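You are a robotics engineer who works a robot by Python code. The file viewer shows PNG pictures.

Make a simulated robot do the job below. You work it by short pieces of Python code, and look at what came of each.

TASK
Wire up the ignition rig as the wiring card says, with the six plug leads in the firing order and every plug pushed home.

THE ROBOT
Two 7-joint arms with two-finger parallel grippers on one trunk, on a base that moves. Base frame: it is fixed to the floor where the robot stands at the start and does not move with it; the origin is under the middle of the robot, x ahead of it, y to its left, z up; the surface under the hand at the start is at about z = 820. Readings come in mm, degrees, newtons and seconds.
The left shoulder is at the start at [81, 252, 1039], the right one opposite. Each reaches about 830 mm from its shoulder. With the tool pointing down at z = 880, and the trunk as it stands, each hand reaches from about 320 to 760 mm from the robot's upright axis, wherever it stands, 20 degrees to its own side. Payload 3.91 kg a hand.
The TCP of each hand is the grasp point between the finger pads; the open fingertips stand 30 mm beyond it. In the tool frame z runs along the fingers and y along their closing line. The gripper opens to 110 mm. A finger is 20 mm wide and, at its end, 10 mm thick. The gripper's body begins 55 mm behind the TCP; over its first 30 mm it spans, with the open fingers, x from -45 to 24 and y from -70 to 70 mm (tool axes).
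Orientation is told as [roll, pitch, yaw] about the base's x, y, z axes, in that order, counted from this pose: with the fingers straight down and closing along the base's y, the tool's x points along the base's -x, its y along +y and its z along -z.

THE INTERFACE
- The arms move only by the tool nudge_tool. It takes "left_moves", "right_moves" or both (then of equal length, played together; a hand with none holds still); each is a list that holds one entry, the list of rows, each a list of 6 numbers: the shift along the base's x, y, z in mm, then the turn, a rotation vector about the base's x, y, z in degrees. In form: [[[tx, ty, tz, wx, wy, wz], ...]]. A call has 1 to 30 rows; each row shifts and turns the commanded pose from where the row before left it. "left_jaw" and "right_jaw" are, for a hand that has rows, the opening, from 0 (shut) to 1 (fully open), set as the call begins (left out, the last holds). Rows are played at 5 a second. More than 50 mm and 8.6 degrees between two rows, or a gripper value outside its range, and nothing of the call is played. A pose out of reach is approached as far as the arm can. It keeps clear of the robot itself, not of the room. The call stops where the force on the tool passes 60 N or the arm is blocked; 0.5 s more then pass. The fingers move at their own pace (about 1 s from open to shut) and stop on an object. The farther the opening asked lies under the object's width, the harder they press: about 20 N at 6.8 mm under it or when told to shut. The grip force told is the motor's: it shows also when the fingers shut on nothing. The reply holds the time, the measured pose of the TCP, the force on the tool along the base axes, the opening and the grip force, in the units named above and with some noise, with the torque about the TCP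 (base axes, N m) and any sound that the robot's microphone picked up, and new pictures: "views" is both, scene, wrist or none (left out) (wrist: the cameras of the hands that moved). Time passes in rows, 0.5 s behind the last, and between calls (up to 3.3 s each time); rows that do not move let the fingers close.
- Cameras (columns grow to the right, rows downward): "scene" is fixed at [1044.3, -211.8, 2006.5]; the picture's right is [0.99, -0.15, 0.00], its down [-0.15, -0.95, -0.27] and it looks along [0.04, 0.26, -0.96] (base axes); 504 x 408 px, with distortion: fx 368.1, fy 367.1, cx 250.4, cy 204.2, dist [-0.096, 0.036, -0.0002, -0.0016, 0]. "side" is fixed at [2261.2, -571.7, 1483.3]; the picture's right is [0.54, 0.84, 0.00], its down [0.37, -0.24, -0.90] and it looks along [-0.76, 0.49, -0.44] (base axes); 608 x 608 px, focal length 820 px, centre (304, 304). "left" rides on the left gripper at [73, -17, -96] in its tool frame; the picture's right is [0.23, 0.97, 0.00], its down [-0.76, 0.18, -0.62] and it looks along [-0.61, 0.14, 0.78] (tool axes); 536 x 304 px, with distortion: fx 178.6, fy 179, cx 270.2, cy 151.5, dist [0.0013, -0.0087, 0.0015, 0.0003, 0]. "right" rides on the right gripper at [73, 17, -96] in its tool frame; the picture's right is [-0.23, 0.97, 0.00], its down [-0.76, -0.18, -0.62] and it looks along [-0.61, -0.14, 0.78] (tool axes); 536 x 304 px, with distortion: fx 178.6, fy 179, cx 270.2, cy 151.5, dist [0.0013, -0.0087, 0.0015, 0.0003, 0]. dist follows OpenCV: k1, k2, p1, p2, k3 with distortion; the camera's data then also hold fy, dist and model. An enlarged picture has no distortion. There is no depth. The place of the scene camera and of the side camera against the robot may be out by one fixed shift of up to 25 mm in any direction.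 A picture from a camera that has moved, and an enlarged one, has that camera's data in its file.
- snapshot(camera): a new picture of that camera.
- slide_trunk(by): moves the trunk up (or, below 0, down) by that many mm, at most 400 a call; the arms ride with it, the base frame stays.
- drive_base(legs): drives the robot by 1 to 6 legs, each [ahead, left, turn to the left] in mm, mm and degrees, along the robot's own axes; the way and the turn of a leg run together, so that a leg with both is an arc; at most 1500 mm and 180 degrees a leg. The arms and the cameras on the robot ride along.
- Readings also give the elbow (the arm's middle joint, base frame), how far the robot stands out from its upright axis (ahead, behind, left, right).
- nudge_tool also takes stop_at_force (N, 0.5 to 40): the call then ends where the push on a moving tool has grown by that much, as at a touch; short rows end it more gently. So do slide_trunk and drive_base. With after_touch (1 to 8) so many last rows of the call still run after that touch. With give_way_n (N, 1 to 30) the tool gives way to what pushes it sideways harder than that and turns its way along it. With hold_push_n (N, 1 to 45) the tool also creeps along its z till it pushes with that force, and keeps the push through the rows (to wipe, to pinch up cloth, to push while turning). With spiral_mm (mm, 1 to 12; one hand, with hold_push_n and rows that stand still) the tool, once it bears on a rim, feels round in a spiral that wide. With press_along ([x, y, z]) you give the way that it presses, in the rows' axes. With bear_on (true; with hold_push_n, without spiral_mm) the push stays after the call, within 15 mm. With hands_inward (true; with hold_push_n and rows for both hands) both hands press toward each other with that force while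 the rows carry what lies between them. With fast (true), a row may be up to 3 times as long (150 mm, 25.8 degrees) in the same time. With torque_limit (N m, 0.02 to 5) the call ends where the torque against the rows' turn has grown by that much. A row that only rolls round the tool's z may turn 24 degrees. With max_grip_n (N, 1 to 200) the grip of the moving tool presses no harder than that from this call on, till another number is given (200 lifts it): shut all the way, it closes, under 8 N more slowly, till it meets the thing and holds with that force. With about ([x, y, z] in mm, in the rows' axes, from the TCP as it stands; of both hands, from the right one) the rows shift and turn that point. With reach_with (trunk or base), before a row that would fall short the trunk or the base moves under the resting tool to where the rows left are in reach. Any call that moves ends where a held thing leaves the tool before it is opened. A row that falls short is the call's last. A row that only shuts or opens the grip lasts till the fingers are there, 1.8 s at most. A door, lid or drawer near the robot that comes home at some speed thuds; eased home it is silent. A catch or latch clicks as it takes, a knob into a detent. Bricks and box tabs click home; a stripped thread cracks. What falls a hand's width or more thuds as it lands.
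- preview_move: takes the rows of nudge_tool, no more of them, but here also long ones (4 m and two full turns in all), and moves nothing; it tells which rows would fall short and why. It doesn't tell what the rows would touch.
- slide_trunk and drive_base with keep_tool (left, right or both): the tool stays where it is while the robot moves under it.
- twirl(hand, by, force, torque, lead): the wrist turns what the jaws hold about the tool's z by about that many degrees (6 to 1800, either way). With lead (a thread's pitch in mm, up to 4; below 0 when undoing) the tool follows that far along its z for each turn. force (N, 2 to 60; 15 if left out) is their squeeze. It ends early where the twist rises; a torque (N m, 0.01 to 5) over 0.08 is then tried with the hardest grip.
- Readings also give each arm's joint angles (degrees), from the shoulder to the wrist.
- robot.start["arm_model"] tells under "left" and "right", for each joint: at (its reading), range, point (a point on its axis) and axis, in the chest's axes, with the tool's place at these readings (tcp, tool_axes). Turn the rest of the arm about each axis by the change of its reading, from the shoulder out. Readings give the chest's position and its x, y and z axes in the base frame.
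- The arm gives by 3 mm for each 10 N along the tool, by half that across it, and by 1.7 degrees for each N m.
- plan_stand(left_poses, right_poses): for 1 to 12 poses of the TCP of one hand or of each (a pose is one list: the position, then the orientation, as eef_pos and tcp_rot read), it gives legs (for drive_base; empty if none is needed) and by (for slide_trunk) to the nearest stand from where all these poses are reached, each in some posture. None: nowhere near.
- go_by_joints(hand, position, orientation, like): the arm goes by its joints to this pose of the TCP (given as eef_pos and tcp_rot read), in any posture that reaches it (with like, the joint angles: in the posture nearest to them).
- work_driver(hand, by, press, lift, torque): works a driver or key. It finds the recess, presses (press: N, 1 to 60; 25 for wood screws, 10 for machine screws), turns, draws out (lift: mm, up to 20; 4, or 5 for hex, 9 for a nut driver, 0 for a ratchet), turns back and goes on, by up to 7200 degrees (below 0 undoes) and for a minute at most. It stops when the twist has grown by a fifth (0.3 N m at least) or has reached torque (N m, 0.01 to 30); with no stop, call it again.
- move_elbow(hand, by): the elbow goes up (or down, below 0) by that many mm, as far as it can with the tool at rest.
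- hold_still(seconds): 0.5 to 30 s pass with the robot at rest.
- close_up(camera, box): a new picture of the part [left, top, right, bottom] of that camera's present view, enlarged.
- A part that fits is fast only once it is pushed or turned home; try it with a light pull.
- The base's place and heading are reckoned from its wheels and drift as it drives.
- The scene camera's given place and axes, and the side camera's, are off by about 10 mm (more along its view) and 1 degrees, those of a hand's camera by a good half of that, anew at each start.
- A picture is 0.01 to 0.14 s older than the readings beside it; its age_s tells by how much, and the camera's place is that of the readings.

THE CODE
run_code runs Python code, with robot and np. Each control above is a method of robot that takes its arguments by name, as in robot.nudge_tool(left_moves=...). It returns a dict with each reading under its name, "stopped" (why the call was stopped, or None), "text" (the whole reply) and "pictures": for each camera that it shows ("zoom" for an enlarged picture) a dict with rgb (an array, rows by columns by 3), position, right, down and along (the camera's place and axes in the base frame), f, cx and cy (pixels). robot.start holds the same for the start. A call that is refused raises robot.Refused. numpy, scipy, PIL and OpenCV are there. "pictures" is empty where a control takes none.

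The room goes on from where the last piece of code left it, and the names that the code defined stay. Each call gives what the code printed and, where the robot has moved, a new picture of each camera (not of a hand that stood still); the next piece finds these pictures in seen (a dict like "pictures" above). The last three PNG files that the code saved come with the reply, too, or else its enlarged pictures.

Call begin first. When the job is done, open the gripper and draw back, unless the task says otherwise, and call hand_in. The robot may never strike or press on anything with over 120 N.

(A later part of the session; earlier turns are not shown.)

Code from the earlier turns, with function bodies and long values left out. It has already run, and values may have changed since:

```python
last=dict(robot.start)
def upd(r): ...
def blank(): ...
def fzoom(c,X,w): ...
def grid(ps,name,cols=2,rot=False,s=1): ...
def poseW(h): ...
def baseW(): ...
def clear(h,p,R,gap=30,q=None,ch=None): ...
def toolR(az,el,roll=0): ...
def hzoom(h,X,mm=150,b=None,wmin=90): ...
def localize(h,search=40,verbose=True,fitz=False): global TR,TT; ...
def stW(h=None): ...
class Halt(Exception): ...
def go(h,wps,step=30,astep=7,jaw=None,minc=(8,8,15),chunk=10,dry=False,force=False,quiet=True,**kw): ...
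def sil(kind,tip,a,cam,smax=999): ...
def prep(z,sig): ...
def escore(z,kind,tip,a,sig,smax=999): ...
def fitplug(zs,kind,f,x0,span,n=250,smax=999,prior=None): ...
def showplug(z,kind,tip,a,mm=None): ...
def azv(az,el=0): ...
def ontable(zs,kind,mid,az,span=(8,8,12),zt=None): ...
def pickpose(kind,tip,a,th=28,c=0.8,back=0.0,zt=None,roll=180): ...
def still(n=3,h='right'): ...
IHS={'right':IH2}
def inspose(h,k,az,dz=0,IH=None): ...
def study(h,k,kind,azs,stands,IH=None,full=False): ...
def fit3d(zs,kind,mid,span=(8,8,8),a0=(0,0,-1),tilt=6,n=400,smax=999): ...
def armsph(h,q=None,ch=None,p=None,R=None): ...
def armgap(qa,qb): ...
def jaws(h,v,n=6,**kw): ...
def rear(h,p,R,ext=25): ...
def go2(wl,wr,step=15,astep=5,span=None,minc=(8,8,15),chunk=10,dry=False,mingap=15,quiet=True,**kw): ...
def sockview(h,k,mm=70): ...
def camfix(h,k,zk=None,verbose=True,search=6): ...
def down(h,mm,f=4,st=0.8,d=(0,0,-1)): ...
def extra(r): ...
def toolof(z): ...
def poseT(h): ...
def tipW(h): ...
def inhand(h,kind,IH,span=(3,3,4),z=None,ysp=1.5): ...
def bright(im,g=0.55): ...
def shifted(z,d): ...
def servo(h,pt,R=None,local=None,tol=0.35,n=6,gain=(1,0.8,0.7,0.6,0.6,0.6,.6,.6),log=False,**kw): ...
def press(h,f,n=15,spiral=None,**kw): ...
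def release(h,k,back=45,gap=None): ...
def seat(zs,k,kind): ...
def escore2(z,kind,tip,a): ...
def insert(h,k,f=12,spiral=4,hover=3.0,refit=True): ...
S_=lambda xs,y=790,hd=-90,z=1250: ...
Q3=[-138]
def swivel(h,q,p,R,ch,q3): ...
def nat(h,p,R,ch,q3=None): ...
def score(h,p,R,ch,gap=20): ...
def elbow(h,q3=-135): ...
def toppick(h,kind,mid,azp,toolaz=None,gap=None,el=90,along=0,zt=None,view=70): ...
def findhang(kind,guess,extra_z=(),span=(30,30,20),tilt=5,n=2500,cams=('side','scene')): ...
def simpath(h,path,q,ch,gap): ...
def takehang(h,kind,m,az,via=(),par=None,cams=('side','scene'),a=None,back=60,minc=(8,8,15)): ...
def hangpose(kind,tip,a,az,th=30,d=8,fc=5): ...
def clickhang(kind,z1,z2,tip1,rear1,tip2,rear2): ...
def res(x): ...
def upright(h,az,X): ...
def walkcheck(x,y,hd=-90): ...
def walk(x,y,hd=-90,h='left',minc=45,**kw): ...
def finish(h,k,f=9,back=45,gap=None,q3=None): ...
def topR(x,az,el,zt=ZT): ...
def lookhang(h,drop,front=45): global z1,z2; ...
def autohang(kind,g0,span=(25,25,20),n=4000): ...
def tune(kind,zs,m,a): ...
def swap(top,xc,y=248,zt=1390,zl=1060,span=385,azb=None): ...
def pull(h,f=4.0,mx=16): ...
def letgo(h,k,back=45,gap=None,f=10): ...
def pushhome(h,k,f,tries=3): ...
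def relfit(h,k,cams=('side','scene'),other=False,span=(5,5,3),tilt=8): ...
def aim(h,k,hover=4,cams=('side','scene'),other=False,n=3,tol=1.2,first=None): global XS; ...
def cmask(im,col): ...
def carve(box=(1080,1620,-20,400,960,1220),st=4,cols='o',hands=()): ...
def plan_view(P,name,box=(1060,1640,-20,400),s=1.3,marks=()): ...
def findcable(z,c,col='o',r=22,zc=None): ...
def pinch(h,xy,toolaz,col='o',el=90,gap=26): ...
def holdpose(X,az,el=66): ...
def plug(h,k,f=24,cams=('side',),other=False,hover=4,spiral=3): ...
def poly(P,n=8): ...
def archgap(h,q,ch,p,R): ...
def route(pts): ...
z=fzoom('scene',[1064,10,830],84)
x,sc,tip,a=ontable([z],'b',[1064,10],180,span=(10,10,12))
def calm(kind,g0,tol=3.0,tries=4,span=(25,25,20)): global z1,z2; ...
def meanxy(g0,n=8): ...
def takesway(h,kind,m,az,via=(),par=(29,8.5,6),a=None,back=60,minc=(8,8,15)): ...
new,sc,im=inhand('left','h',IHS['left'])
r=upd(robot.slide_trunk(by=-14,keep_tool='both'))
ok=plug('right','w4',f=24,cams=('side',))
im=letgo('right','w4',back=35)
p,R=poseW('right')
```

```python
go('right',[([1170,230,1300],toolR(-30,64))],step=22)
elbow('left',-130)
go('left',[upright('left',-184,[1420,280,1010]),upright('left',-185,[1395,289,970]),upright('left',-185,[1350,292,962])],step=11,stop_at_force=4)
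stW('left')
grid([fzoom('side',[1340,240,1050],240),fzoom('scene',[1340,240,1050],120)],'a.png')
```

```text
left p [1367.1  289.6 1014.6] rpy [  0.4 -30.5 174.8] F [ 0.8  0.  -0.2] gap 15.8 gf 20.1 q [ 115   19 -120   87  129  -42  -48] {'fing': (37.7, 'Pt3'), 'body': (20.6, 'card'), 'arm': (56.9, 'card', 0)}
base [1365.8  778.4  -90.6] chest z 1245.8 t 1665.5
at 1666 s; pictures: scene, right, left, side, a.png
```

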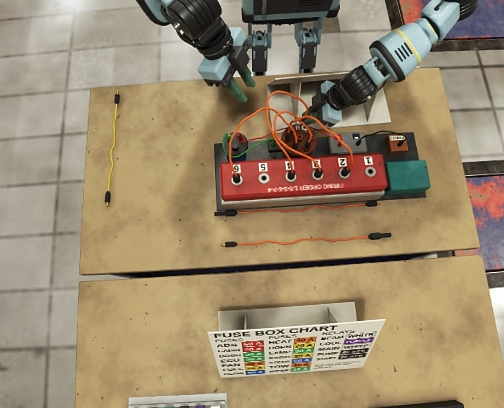

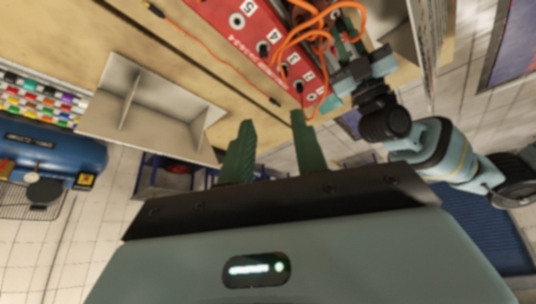

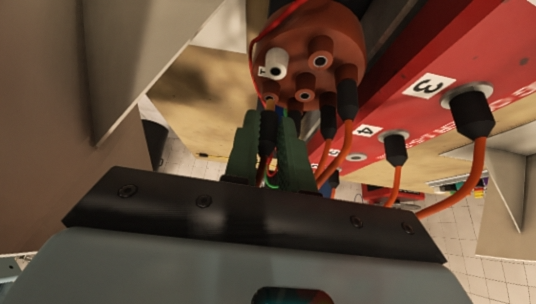

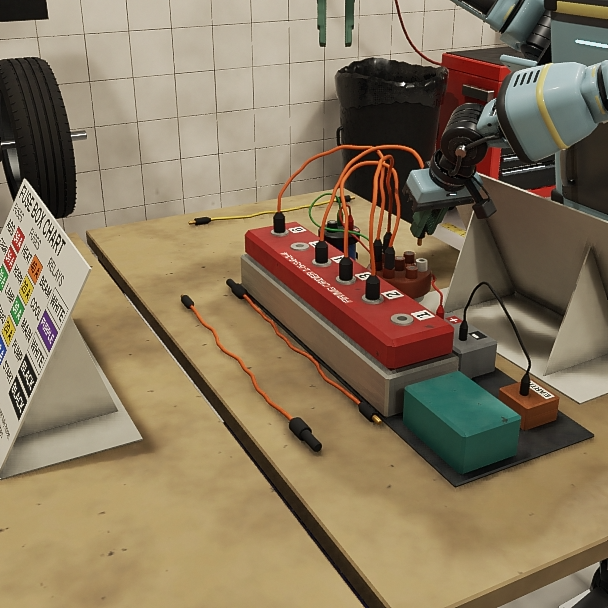

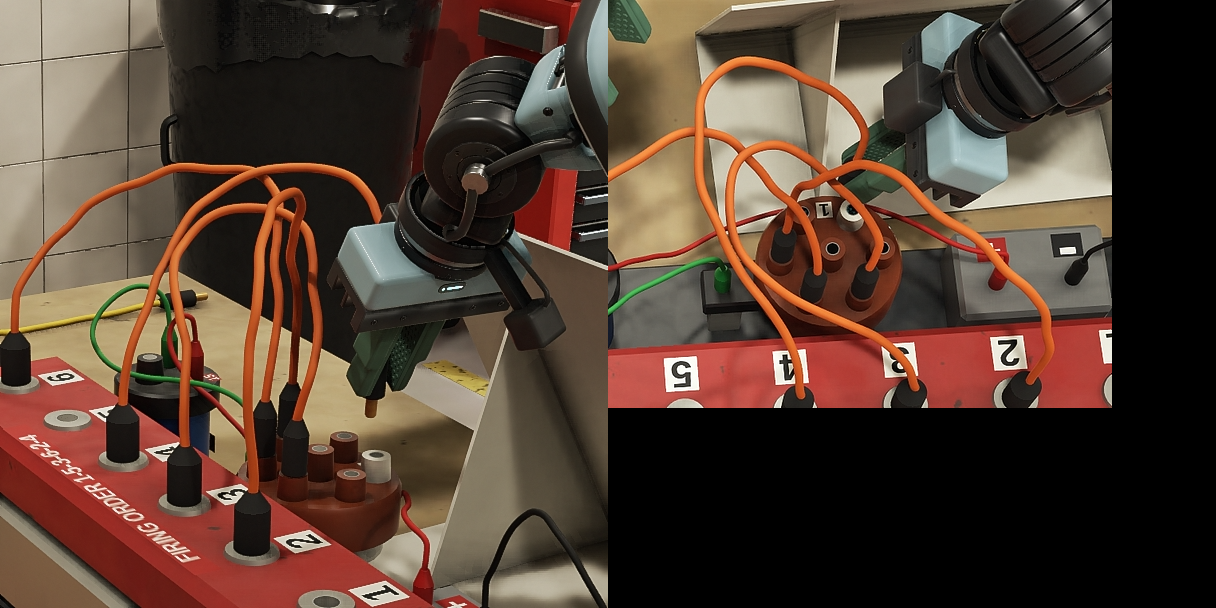

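```python
go('left',[inspose('left','t4',-187,12)],step=8,stop_at_force=4,minc=(5,5,15))
print(last['left_force'])
ok=plug('left','t4',f=24,cams=('side',)); print(ok)
if ok: print(pull('left',4))
stW('left')
```

```text
[0.7, 0.4, -0.5]
tip-socket [-2.7   2.57 15.94] axis [-0.    0.01 -1.  ] sc 0.57 in hand (array([11.77,  0.08, 52.69]), array([ 0.5 , -0.01,  0.86])) was (array([11.58,  0.53, 53.38]), array([0.51, 0.  , 0.86]))
tip-socket [0.73 0.25 5.22] axis [ 0.02  0.   -1.  ] sc 0.58 in hand (array([11.91,  0.12, 52.73]), array([ 0.52, -0.01,  0.86])) was (array([11.77,  0.08, 52.69]), array([ 0.5 , -0.01,  0.86]))
the left tool went since the first touch: [0.8, -0.7, -10.8] | heard: snap | stops so far: 1 | stopped in row 15 (left hand): it sank and bears again, or is held from two sides; the commanded pose is now the measured one [-0.3, 1.9, -0.1] tip [ -0.9    1.37 -16.77]
True
pull True [(-1.1, 0.5), (-2.6, 0.5), (-4.9, 0.5)]
True
left p [1339.9  289.1  974.3] rpy [ -0.1 -33.3 172.6] F [-2.3  2.7 -4.9] gap 15.8 gf 20.3 q [ 107   15 -117   81  127  -41  -52] {'fing': (4.1, 'tc'), 'body': (15.8, 'tc'), 'arm': (38.5, 'card', 2)}
base [1365.8  778.4  -90.6] chest z 1245.7 t 1676.0
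at 1676 s; pictures: scene, left, side, a.png
```

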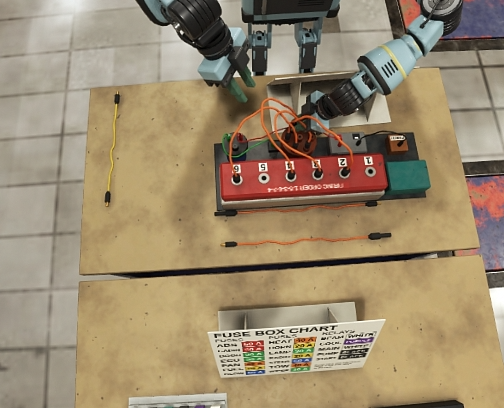

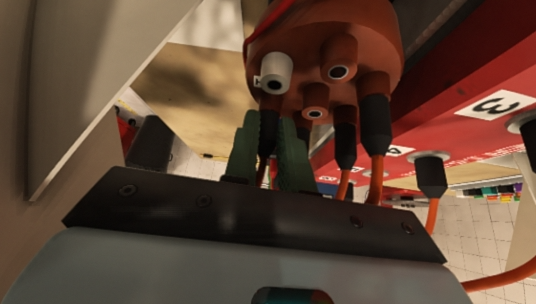

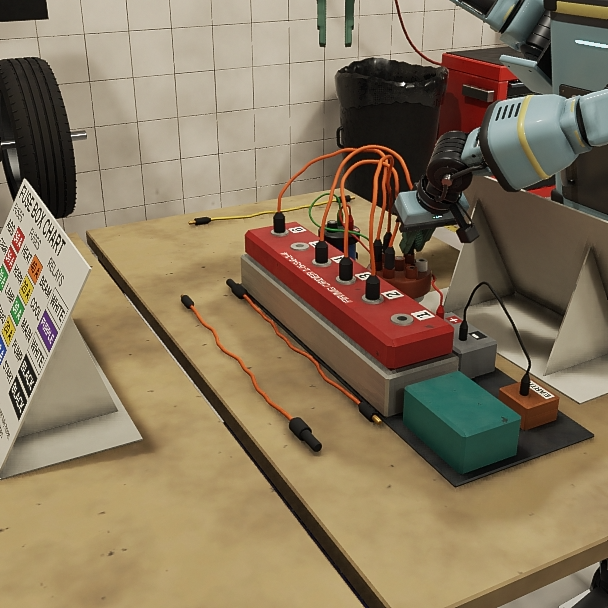

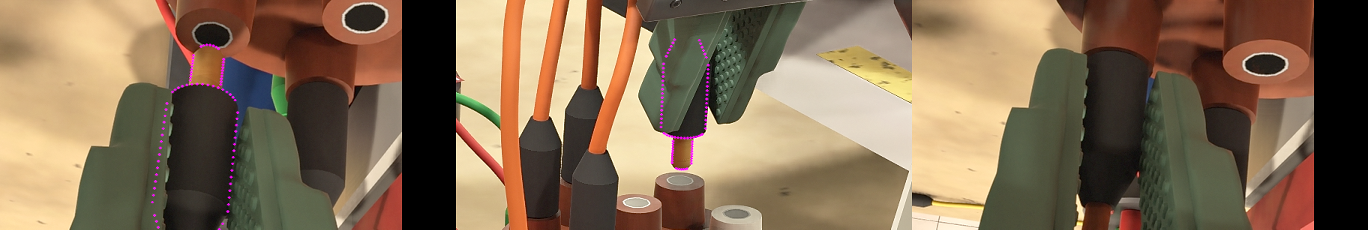

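```python
im=letgo('left','t4',gap=22,back=40)
p,R=poseW('left'); go('left',[(p+[55,-8,15],None),([1475,262,1090],toolR(-178,58)),([1560,255,1280],toolR(-155,62))],step=14,stop_at_force=4)
stW()
grid([im,fzoom('side',[1300,220,1050],260),fzoom('scene',[1300,220,1050],160)],'a.png',cols=3,s=0.85)
IHh=hangpose('h',np.zeros(3),np.array([0,0,-1.]),180,29,8.5,6)[2]
Q3[0]=-125
study('left','tc','h',[-200,-190,-180,-170,-160,-150,-140,-130],S_([1200,1280,1360],778,z=1245),IHh)
Q3[0]=-100
study('right','ct','h',[40,20,0,-20,-40,-60],S_([1200,1280,1360],778,z=1245),IHh)
```

```text
t4 stands proud by -1.25 sc 0.73
left p [1559.5  255.5 1279.5] rpy [   0.1  -27.9 -155.1] F [ 0.   0.6 -0.4] gap 21.4 gf 0.1 q [ 141   40 -117   85  132  -69  -28] {'fing': (192.6, 'card'), 'body': (203.7, 'card'), 'arm': (279.7, 'card', 0)}
right p [1171.1  227.  1300.8] rpy [  0.2 -25.6 -30.2] F [ 0.1 -0.4  0.7] gap 30.6 gf 0.0 q [ 137   35 -110   74  128  -76  -24] {'fing': (234.3, 'card'), 'body': (247.2, 'card'), 'arm': (336.2, 'card', 0)}
base [1365.8  778.4  -90.6] chest z 1249.9 t 1696.6
left tc (1200, 778, -90, 1245) -200:67/f1Pt3/b-1Pt3 -190:61/f0Pt3/b-5Pt3 -180:54/f3Pt3/b-1Pt3 -170:48/f6Pt3/b1Pt3 -160:44/f7tc/b4Pt3 -150:37/f7tc/b3Pt4 -140:26/f7tc/b-4card -130:16/f6Pt4/b-3card
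left tc (1280, 778, -90, 1245) -200:72 -190:66 -180:59 -170:53 -160:49 -150:37 -140:26 -130:16
left tc (1360, 778, -90, 1245) -200:72 -190:68 -180:62 -170:56 -160:49 -150:37 -140:26 -130:16
right ct (1200, 778, -90, 1245) 40:92/f6Pc1/b18Pc1 20:108/f5Pc1/b13Pc1 0:106/f2Pc1/b10Pc1 -20:102/f5Pc15/b10Pc1 -40:99/f6Pc15/b11Pc1 -60:99/f3Pc15/b10Pc15
right ct (1280, 778, -90, 1245) 40:92 20:108 0:106 -20:102 -40:99 -60:99
right ct (1360, 778, -90, 1245) 40:92 20:108 0:106 -20:102 -40:99 -60:99
at 1697 s; pictures: scene, left, side, a.png
```

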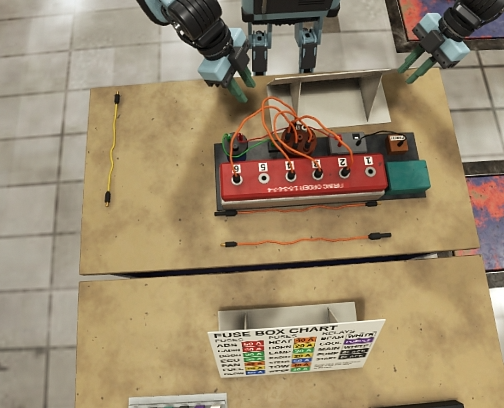

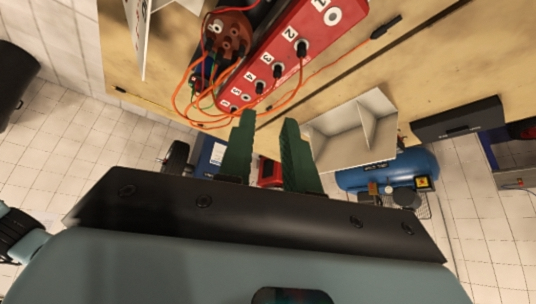

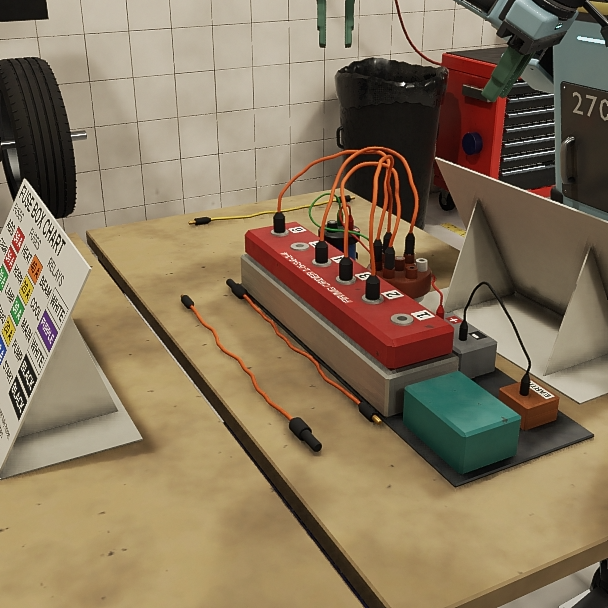

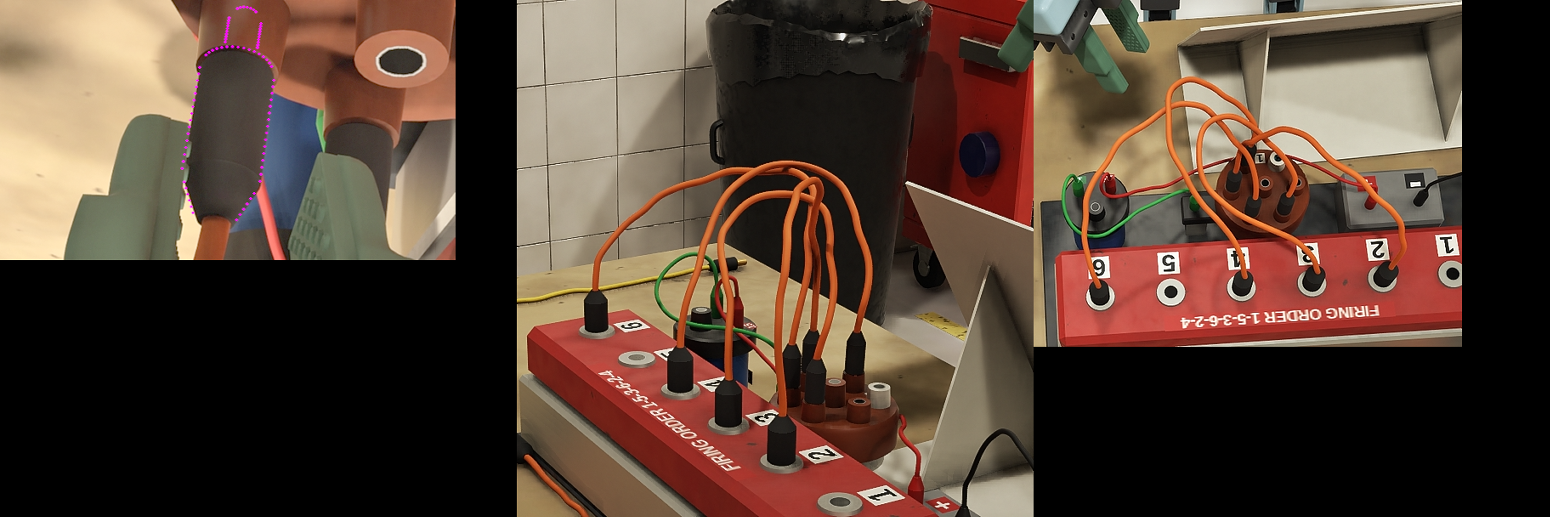

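```python
for par in ((29,8.5,6),(29,8.5,9),(25,8.5,8),(33,8.5,8)):
    IH=hangpose('h',np.zeros(3),np.array([0,0,-1.]),180,*par)[2]; out=[]
    for az in (-170,-165,-160,-155,-150,-145):
        p,R=inspose('left','tc',az,-16,IH); c=clear('left',p,R,17); out.append('%d f%.0f%s b%.0f%s'%(az,*c['fing'],*c['body']))
    print(par,IH[0].round(1),out)
go('right',[([1075,250,1180],toolR(-10,66))],step=20)
grid([bright(hzoom('right',[1150,245,970],260),0.8),fzoom('scene',[1150,245,980],84),fzoom('side',[1150,245,980],130)],'a.png',cols=3,s=0.9)
```

```text
(29, 8.5, 6) [12.3  0.  52.8] ['-170 f5tc b4Pt3', '-165 f5tc b5Pt3', '-160 f5tc b6Pt3', '-155 f5tc b6Pt3', '-150 f5tc b6Pt3', '-145 f5tc b5card']
(29, 8.5, 9) [13.8  0.  55.4] ['-170 f8tc b4Pt3', '-165 f8tc b5Pt3', '-160 f8tc b6Pt3', '-155 f8tc b7Pt3', '-150 f8tc b7Pt4', '-145 f8tc b3card']
(25, 8.5, 8) [11.   0.  54.9] ['-170 f7tc b4Pt3', '-165 f7tc b5Pt3', '-160 f7tc b6Pt3', '-155 f7tc b6Pt4', '-150 f7tc b6Pt3', '-145 f7tc b1card']
(33, 8.5, 8) [15.6  0.  53.8] ['-170 f7tc b4Pt3', '-165 f7tc b5Pt3', '-160 f7tc b7Pt3', '-155 f7tc b6Pt3', '-150 f7tc b7Pt4', '-145 f7tc b6Pt4']
at 1699 s; pictures: scene, right, side, a.png
```

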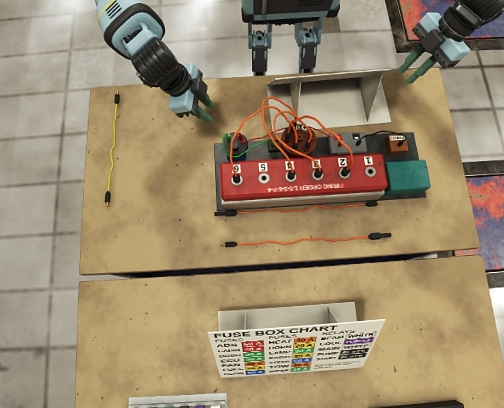

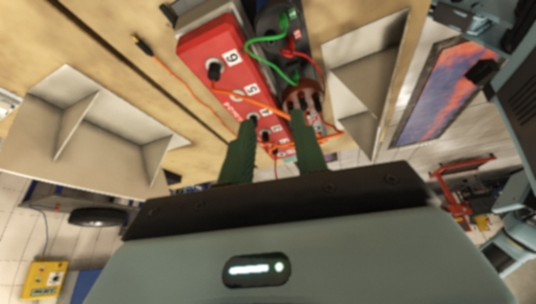

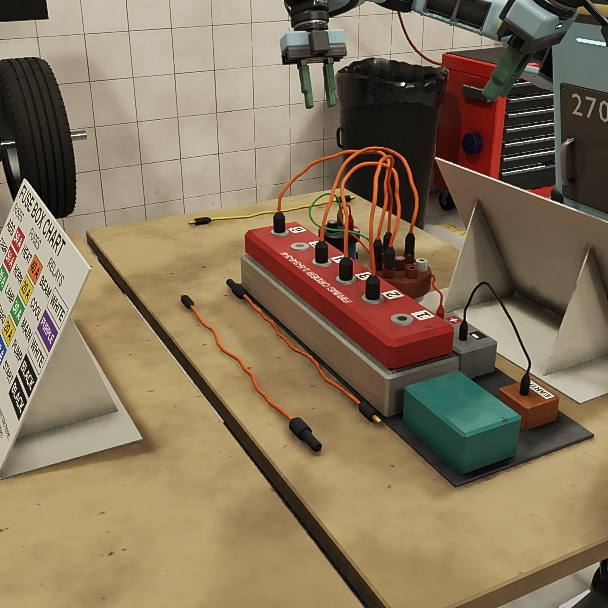

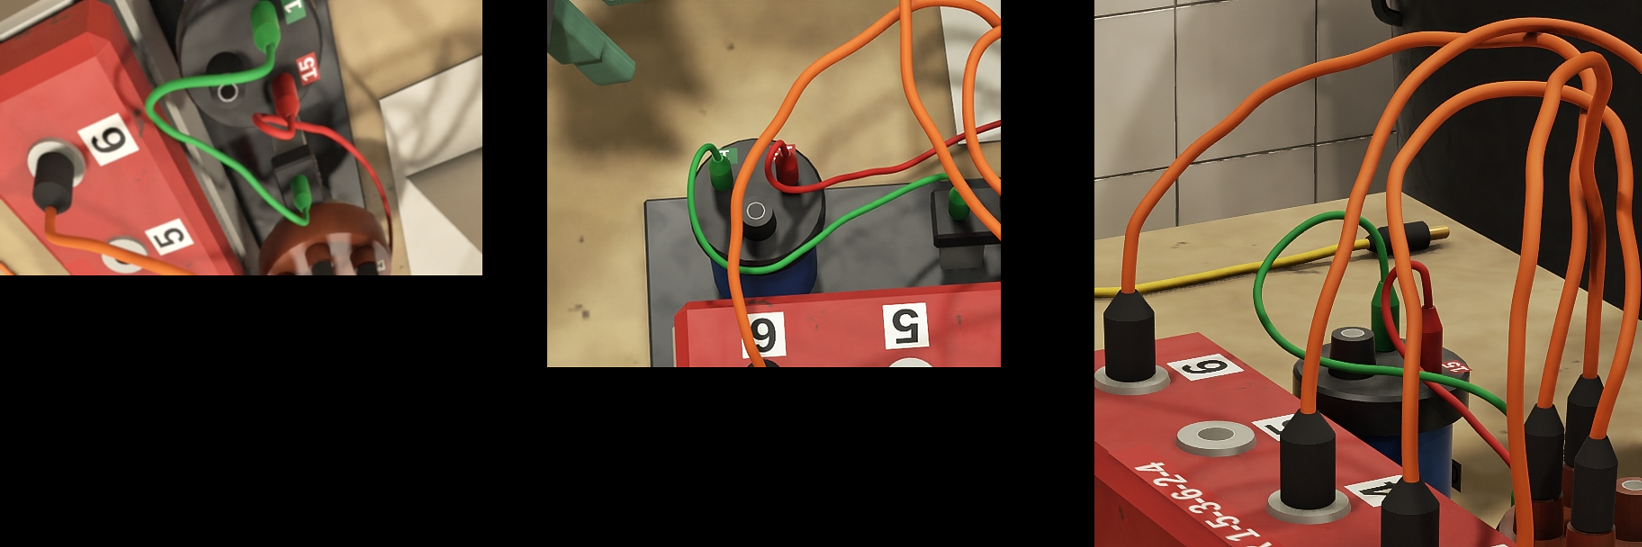

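```python
go('right',[([1160,260,1300],toolR(-25,66))],step=25)
walk(930,870,-90,'right')
z=fzoom('scene',[723,515,830],84)
x,sc,tip,a=ontable([z],'h',[723,515],90,span=(12,20,15)); print(x,sc)
p,R=topR(x,-90,85); go('right',[(p+[0,0,250],R),(p+[0,0,20],R)],dry=True)
toppick('right','h',x[:2],x[2],-90,el=85); stW('right')
```

```text
walk 4.5s (165.6, 'card', 'left', 'fing') localize: no fit ['L1', 'Lc1', 'Lc15']
localize: too few ['L6']
NOT LOCATED [921.3 873.4 -90.1]
Traceback (most recent call last):
  File "code158", line 2, in <module>
    walk(930,870,-90,'right')
    ~~~~^^^^^^^^^^^^^^^^^^^^^
  File "code69", line 17, in walk
    if not ok: raise Halt('not located')
               ^^^^^^^^^^^^^^^^^^^^^^^^^
Halt: not located
at 1705 s; pictures: scene, right, left, side, 3023_zoom.png, 3024_zoom.png, 3025_zoom.png
```

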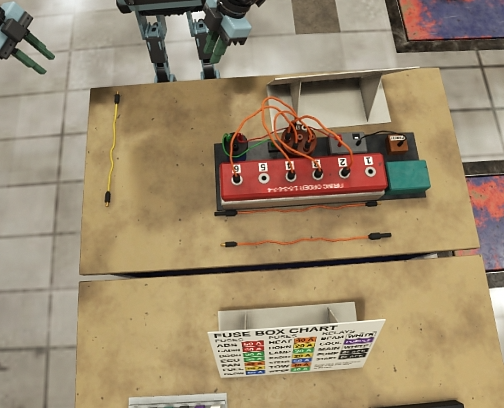

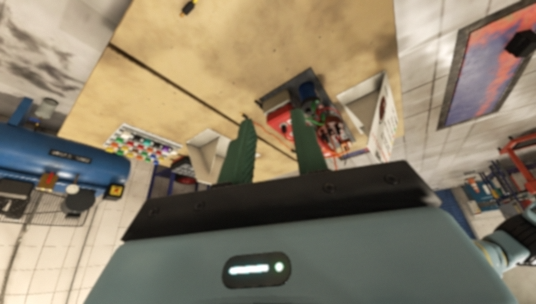

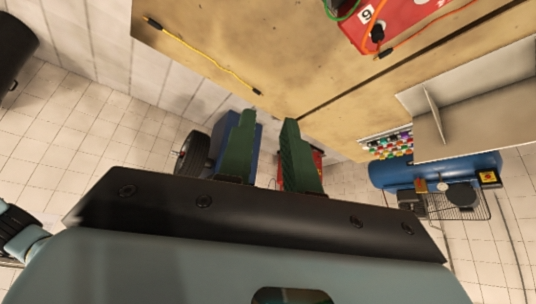

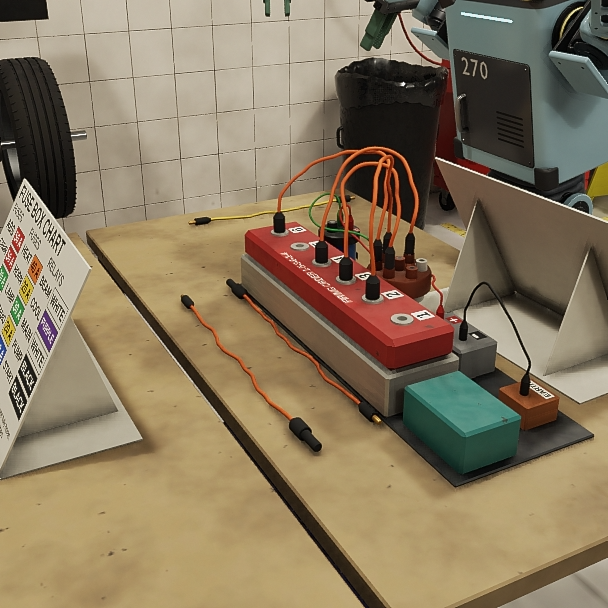

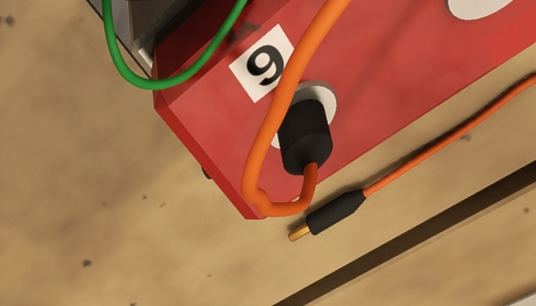

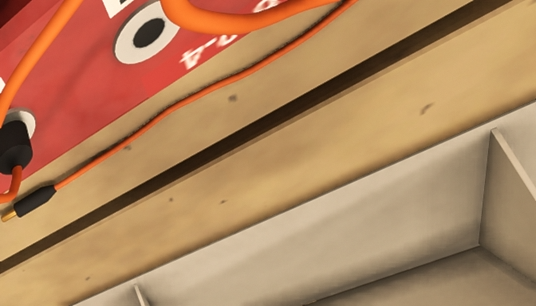

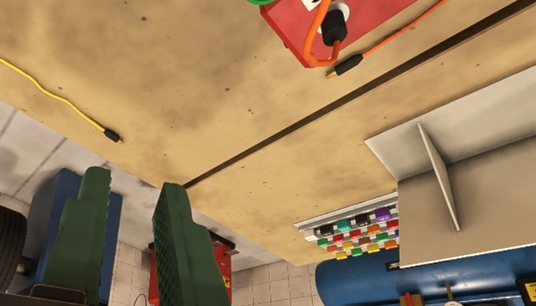

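```python
go('left',[([1130,330,1290],toolR(-100,66))],step=25)
ok=localize('left'); print(baseW()); assert ok
z=fzoom('scene',[723,515,830],84)
x,sc,tip,a=ontable([z],'h',[723,515],90,span=(12,20,15)); print(x,sc)
p,R=topR(x,-90,85); go('right',[(p+[0,0,250],R),(p+[0,0,20],R)],dry=True)
toppick('right','h',x[:2],x[2],-90,el=85); stW('right')
```

```text
loc left n 12 / 13 shift [1.98 3.21] rot 0.14 res 0.36
loc left n 13 / 13 shift [ 0.08 -0.04] rot 0.00 res 0.36
(np.float64(920.7358809088058), np.float64(871.4826801547334), np.float64(-90.23462862229816))
[725.32 521.27  88.01] 0.7469925682968275
plan right 18 ik True [ 116   31 -144  123   65  -45   98] lim 3 q6 45 {'fing': (21.2, 'table', 17), 'body': (42.9, 'table', 17), 'arm': (138.5, 'table', 0, 17)} every row is in reach
plug [724.87 518.84  86.65] sc 0.75
gap 15.5
right p [726.4 520.1 850.1] rpy [  0.1  -4.9 -93.8] F [0.1 0.7 0.9] gap 15.5 gf 20.5 q [  98   42 -124  119   61  -60   91] {'fing': (-0.2, 'table'), 'body': (21.6, 'table'), 'arm': (117.1, 'table', 0)}
base [920.7 871.4 -90.2] chest z 1245.2 t 1717.7
at 1718 s; pictures: scene, right, left, side, a.png
```

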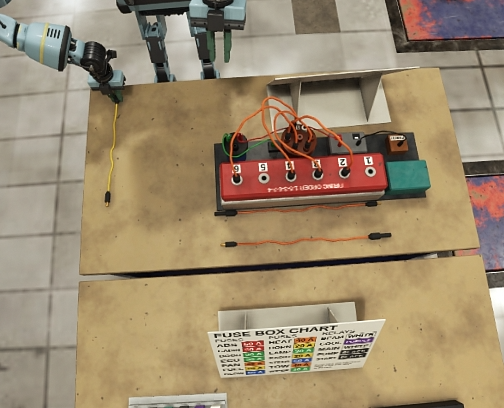

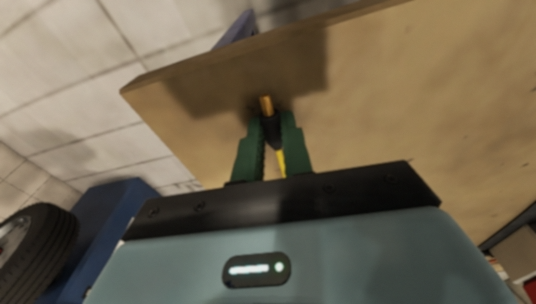

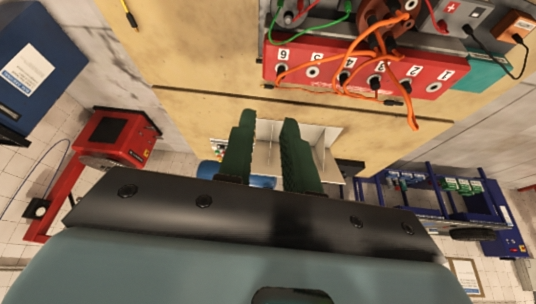

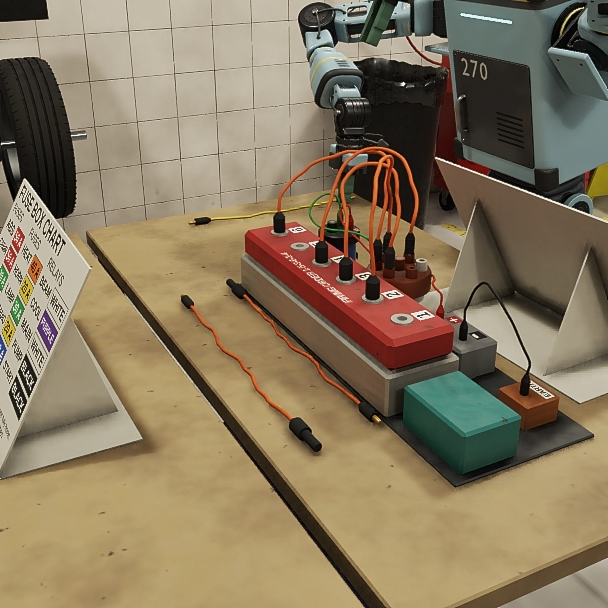

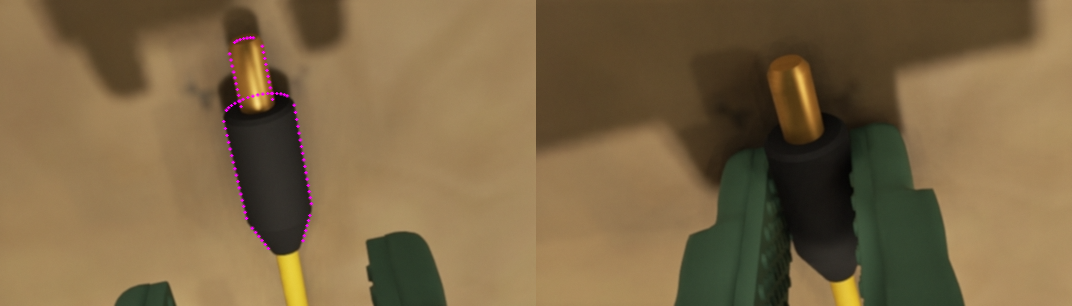

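```python
go('right',[([726,515,900],None)],step=15,minc=(-3,5,15))
go('right',[([722,450,1020],toolR(-90,80)),([715,370,1170],toolR(-85,70)),([730,350,1320],toolR(-60,60))],step=22)
walk(915,785,-90,'left')
go2([([1090,290,1260],toolR(-150,60))],[([810,265,1320],toolR(-20,58))],step=9,astep=3)
upd(robot.hold_still(seconds=20))
g0=lookhang('right',305,70); stW()
```

```text
walk 2.2s (213.5, 'card', 'left', 'fing') located [921.4 785.7 -90.5]
[ 908.43  227.2  1004.41]
left p [1089.1  287.8 1260.1] rpy [   0.   -30.  -149.8] F [ 0.4  0.2 -0.8] gap 21.4 gf 0.1 q [ 135   46 -106   98  120  -66  -10] {'fing': (246.6, 'card'), 'body': (206.4, 'card'), 'arm': (261.7, 'card', 3)}
right p [ 809.5  263.1 1319.9] rpy [  0.2 -31.9 -19.9] F [-0.3 -0.1 -0.4] gap 15.5 gf 20.1 q [124  32 -84  79 117 -81 -18] {'fing': (434.0, 'Pc1'), 'body': (454.3, 'Pc1'), 'arm': (418.4, 'table', 10)}
base [921.5 785.5 -90.5] chest z 1250.2 t 1758.8
at 1759 s; pictures: scene, right, left, side, a.png
```

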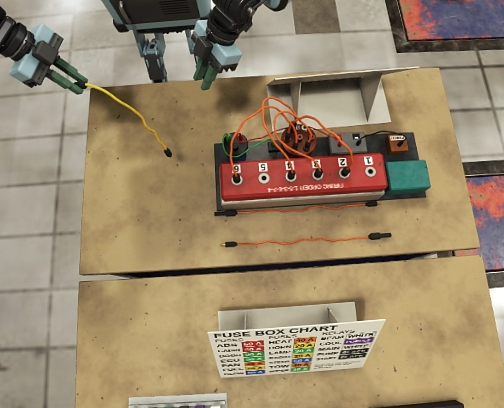

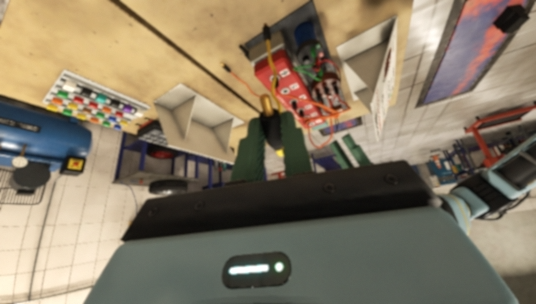

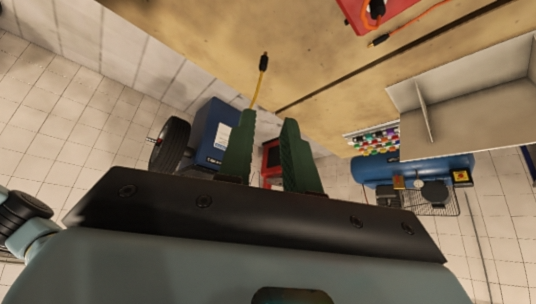

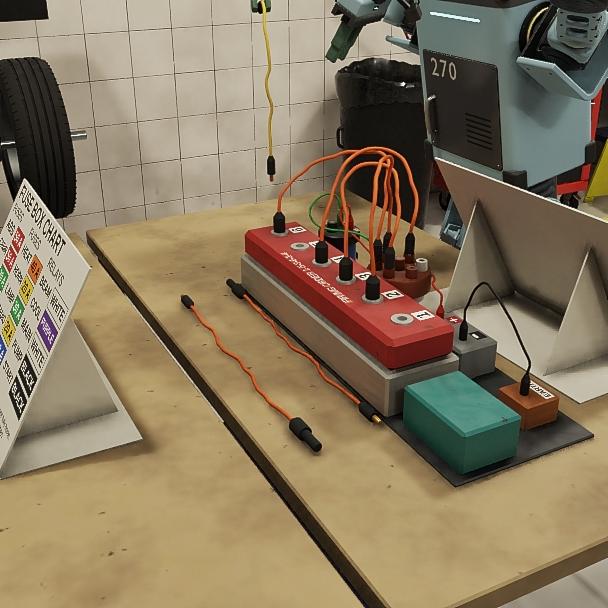

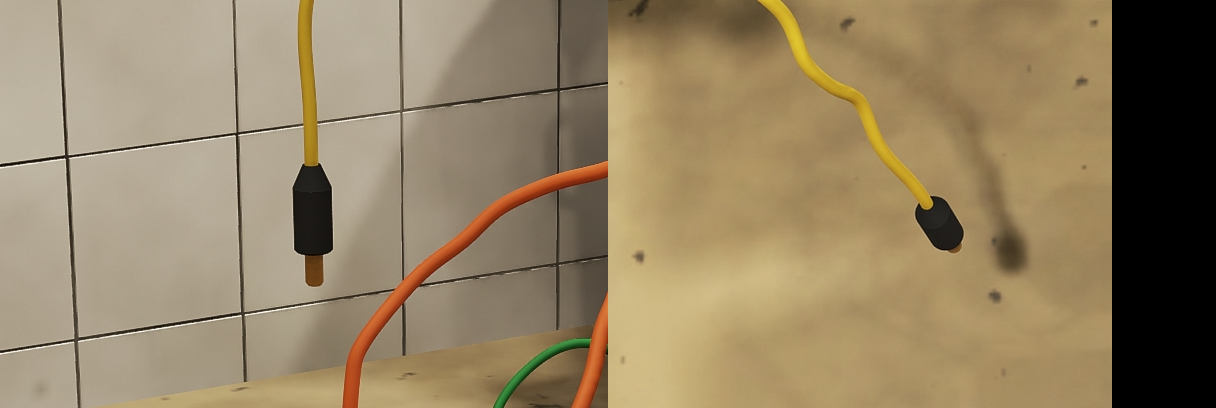

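```python
m,t,a=autohang('h',np.array([935,218,1003.]))
m2,sp=meanxy(m,n=6); print(m2,sp)
if sp.max()<6: takehang('left','h',m2,-150,a=a,par=(30,8.5,7.5),via=[([1035,300,1200],toolR(-150,60))])
else: takesway('left','h',m2,-150,par=(30,8.5,7.5),via=[([1035,300,1200],toolR(-150,60))])
stW('left')
```

```text
hang [ 946.56  212.78 1009.26] [ 0.06 -0.04 -1.  ] sc 0.95
sway [[948.0, 211.0], [948.0, 211.0], [948.0, 211.0], [948.0, 211.0], [948.0, 211.0], [948.0, 211.0]]
[ 947.84  211.04 1009.26] [0.01 0.  ]
hang [ 948.19  213.26 1008.81] [ 0.04 -0.01 -1.  ] sc 0.87
  offset in fingers [ 0.78 -0.49 -1.14] sc 0.92
gap 16.0 in hand (array([14.5 ,  0.42, 52.5 ]), array([ 0.53, -0.  ,  0.85])) sc 0.79
left p [ 960.9  217.8 1033.3] rpy [  -0.4  -30.  -149.5] F [ 0.3  1.3 -0.6] gap 16.0 gf 19.8 q [ 110   23 -113   83  103  -42   -4] {'fing': (133.4, 'red'), 'body': (100.8, 'Pc1'), 'arm': (126.1, 'card', 4)}
base [921.5 785.5 -90.5] chest z 1248.8 t 1769.7
at 1770 s; pictures: scene, left, side, a.png
```

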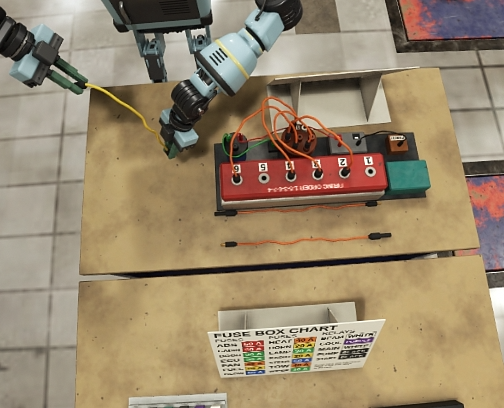

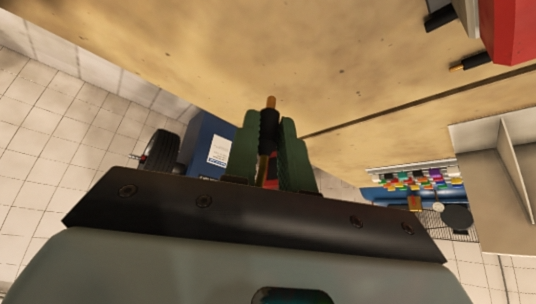

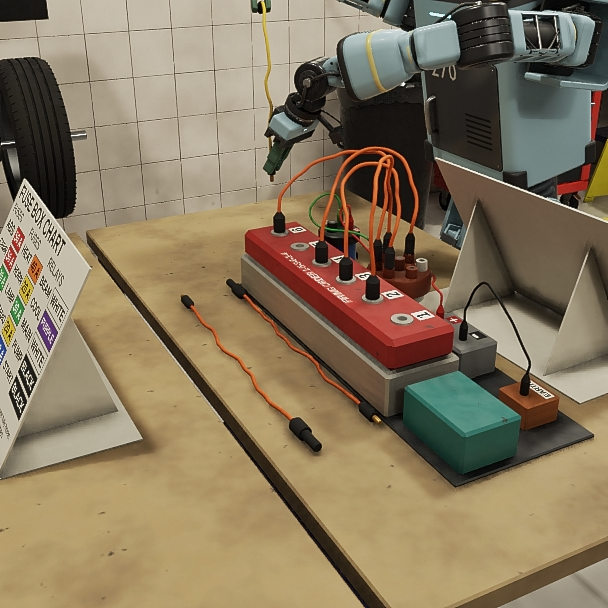

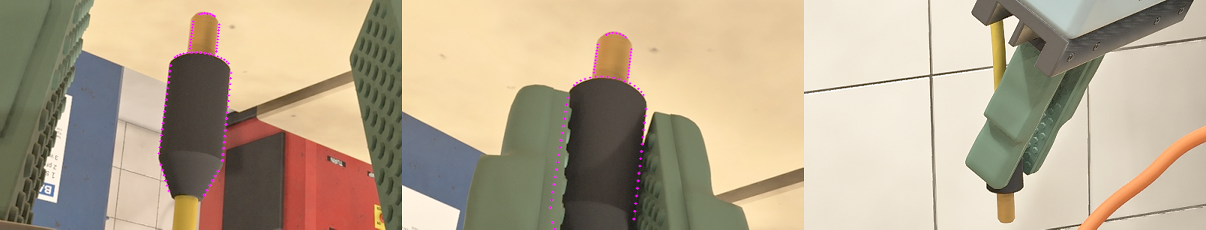

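```python
swap('right',880,zt=1320,zl=1080,span=295)
upd(robot.hold_still(seconds=10))
g0=lookhang('left',270,85); stW()
```

```text
[ 852.18  235.96 1047.8 ]
left p [ 951.7  250.5 1317.7] rpy [   0.1  -27.  -172.2] F [-0.5  0.8 -0.2] gap 16.0 gf 20.3 q [129  17 -94  63 127 -82 -33] {'fing': (360.1, 'Pw6'), 'body': (329.2, 'card'), 'arm': (269.9, 'card', 8)}
right p [ 745.3  262.6 1135.1] rpy [ -0.3 -35.4 -17.9] F [ 0.  -0.2  0.8] gap 55.7 gf 0.0 q [ 124   45 -115   95  126  -50  -36] {'fing': (285.2, 'table'), 'body': (301.9, 'table'), 'arm': (379.5, 'table', 0)}
base [921.5 785.5 -90.5] chest z 1251.4 t 1796.7
at 1797 s; pictures: scene, right, left, side, a.png
```

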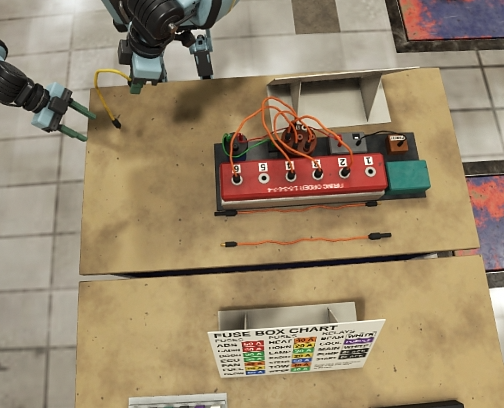

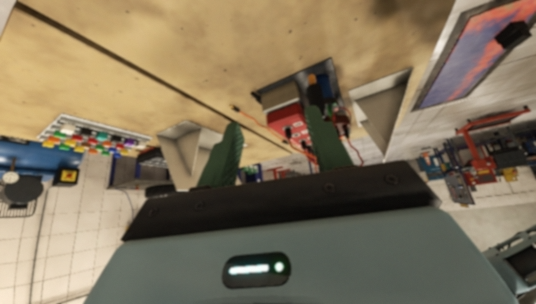

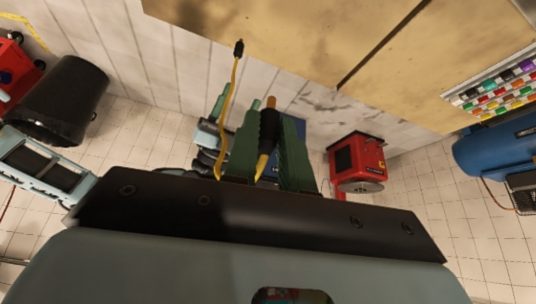

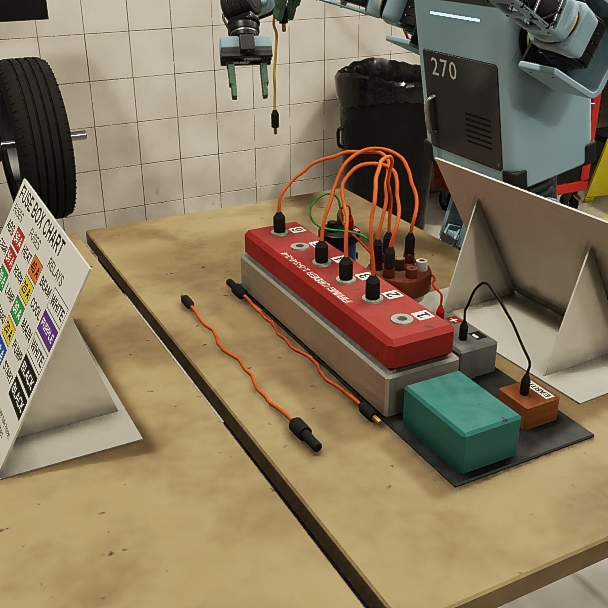

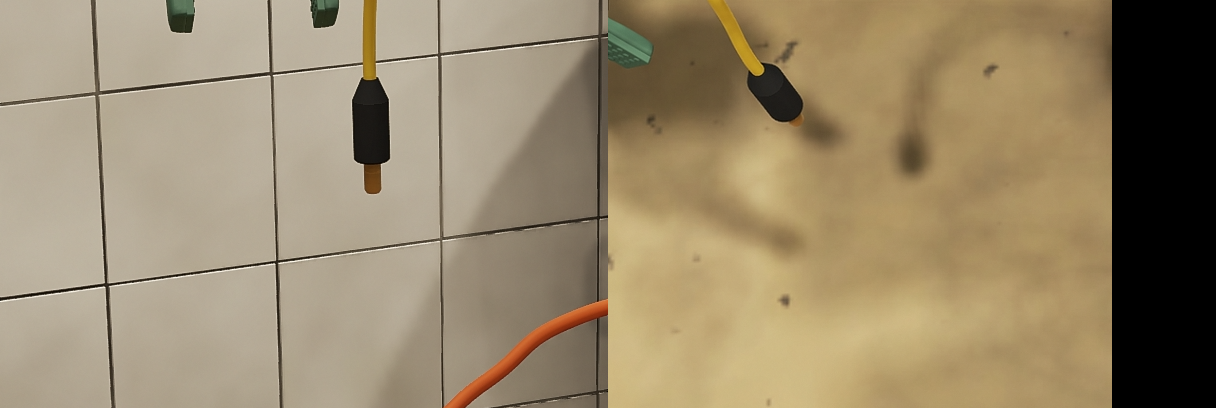

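```python
m,a=calm('h',np.array([818,285,1078.]),tries=1)
takehang('right','h',m,-15,a=a,par=(30,8.5,7))
new,sc,im=inhand('left','h',IHS['left']); print(new,sc,IHS['left']); IHS['left']=new
stW()
```

```text
calm [ 816.62  288.03 1068.22] spread [0.03 0.02 0.04] 3
hang [ 816.93  287.47 1068.22] [-0.01  0.02 -1.  ] sc 0.88
  offset in fingers [ 0.37 -0.79 -1.29] sc 0.74
gap 16.1 in hand (array([14.55,  0.09, 51.68]), array([ 0.55, -0.  ,  0.84])) sc 0.70
(array([14.52,  0.64, 52.76]), array([ 0.54, -0.01,  0.84])) 0.8197238858673038 (array([14.5 ,  0.42, 52.5 ]), array([ 0.53, -0.  ,  0.85]))
left p [ 952.2  250.4 1319.1] rpy [   0.1  -27.  -172.2] F [-0.4 -0.1 -0.3] gap 16.0 gf 20.1 q [129  17 -94  64 127 -82 -32] {'fing': (361.0, 'Pw6'), 'body': (330.1, 'card'), 'arm': (268.3, 'card', 8)}
right p [ 804.   292.6 1089.6] rpy [  0.  -30.1 -14.6] F [0.1 0.  0.9] gap 16.1 gf 20.2 q [ 123   38 -118  100  119  -45  -27] {'fing': (239.1, 'table'), 'body': (257.2, 'table'), 'arm': (340.2, 'table', 0)}
base [921.5 785.5 -90.5] chest z 1249.6 t 1806.2
at 1806 s; pictures: scene, right, side, a.png
```

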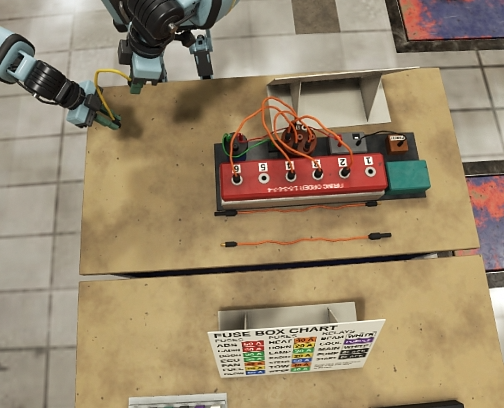

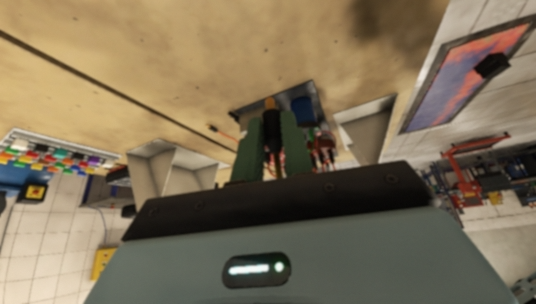

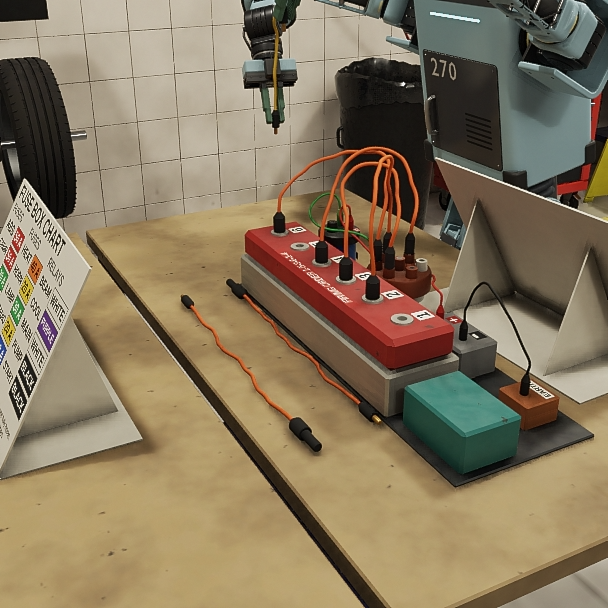

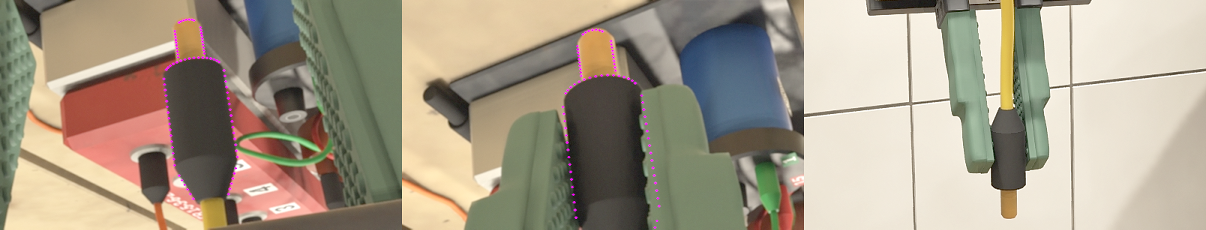

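```python
upd(robot.hold_still(seconds=0.5)); stW()
assert 14<last['left_finger_gap']<18 and 14<last['right_finger_gap']<18
go2([upright('left',-172,[990,265,1235]),upright('left',-170,[1020,285,1195])],[upright('right',-15,[820,300,1110]),upright('right',-15,[830,330,1185])],step=18,span=295)
walk(1300,782,-90,'left'); print(tipW('left'),tipW('right')); stW(); blank()
```

```text
left p [ 952.2  250.4 1319.1] rpy [   0.1  -27.  -172.2] F [0.4 0.1 0.2] gap 16.0 gf 19.6 q [129  17 -94  64 127 -82 -32] {'fing': (361.0, 'Pw6'), 'body': (330.1, 'card'), 'arm': (268.3, 'card', 8)}
right p [ 804.   292.6 1089.6] rpy [  0.  -30.1 -14.6] F [-0.3 -1.4  1.1] gap 16.1 gf 19.9 q [ 123   38 -118  100  119  -45  -27] {'fing': (239.1, 'table'), 'body': (257.2, 'table'), 'arm': (340.2, 'table', 0)}
base [921.5 785.5 -90.5] chest z 1249.6 t 1806.7
walk 4.0s (133.7, 'card', 'right', 'fing') located [1294.9  781.5  -90.3]
[1389.57  281.67 1197.89] [1201.11  325.26 1186.28]
left p [1406.3  283.9 1249.4] rpy [   0.8  -32.6 -170.6] F [-0.3  0.1 -0.8] gap 16.0 gf 19.7 q [126  40 -97  92 124 -68 -29] {'fing': (150.9, 'card'), 'body': (162.8, 'card'), 'arm': (236.6, 'card', 4)}
right p [1187.6  329.  1237.7] rpy [  0.4 -32.8 -15.4] F [ 0.7 -0.9 -1.3] gap 16.1 gf 20.1 q [ 138   40 -112  104  129  -56  -21] {'fing': (138.7, 'card'), 'body': (157.9, 'card'), 'arm': (255.1, 'card', 0)}
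base [1294.9  781.5  -90.3] chest z 1249.7 t 1813.8
at 1814 s; pictures: scene, right, left, side, z.png
```

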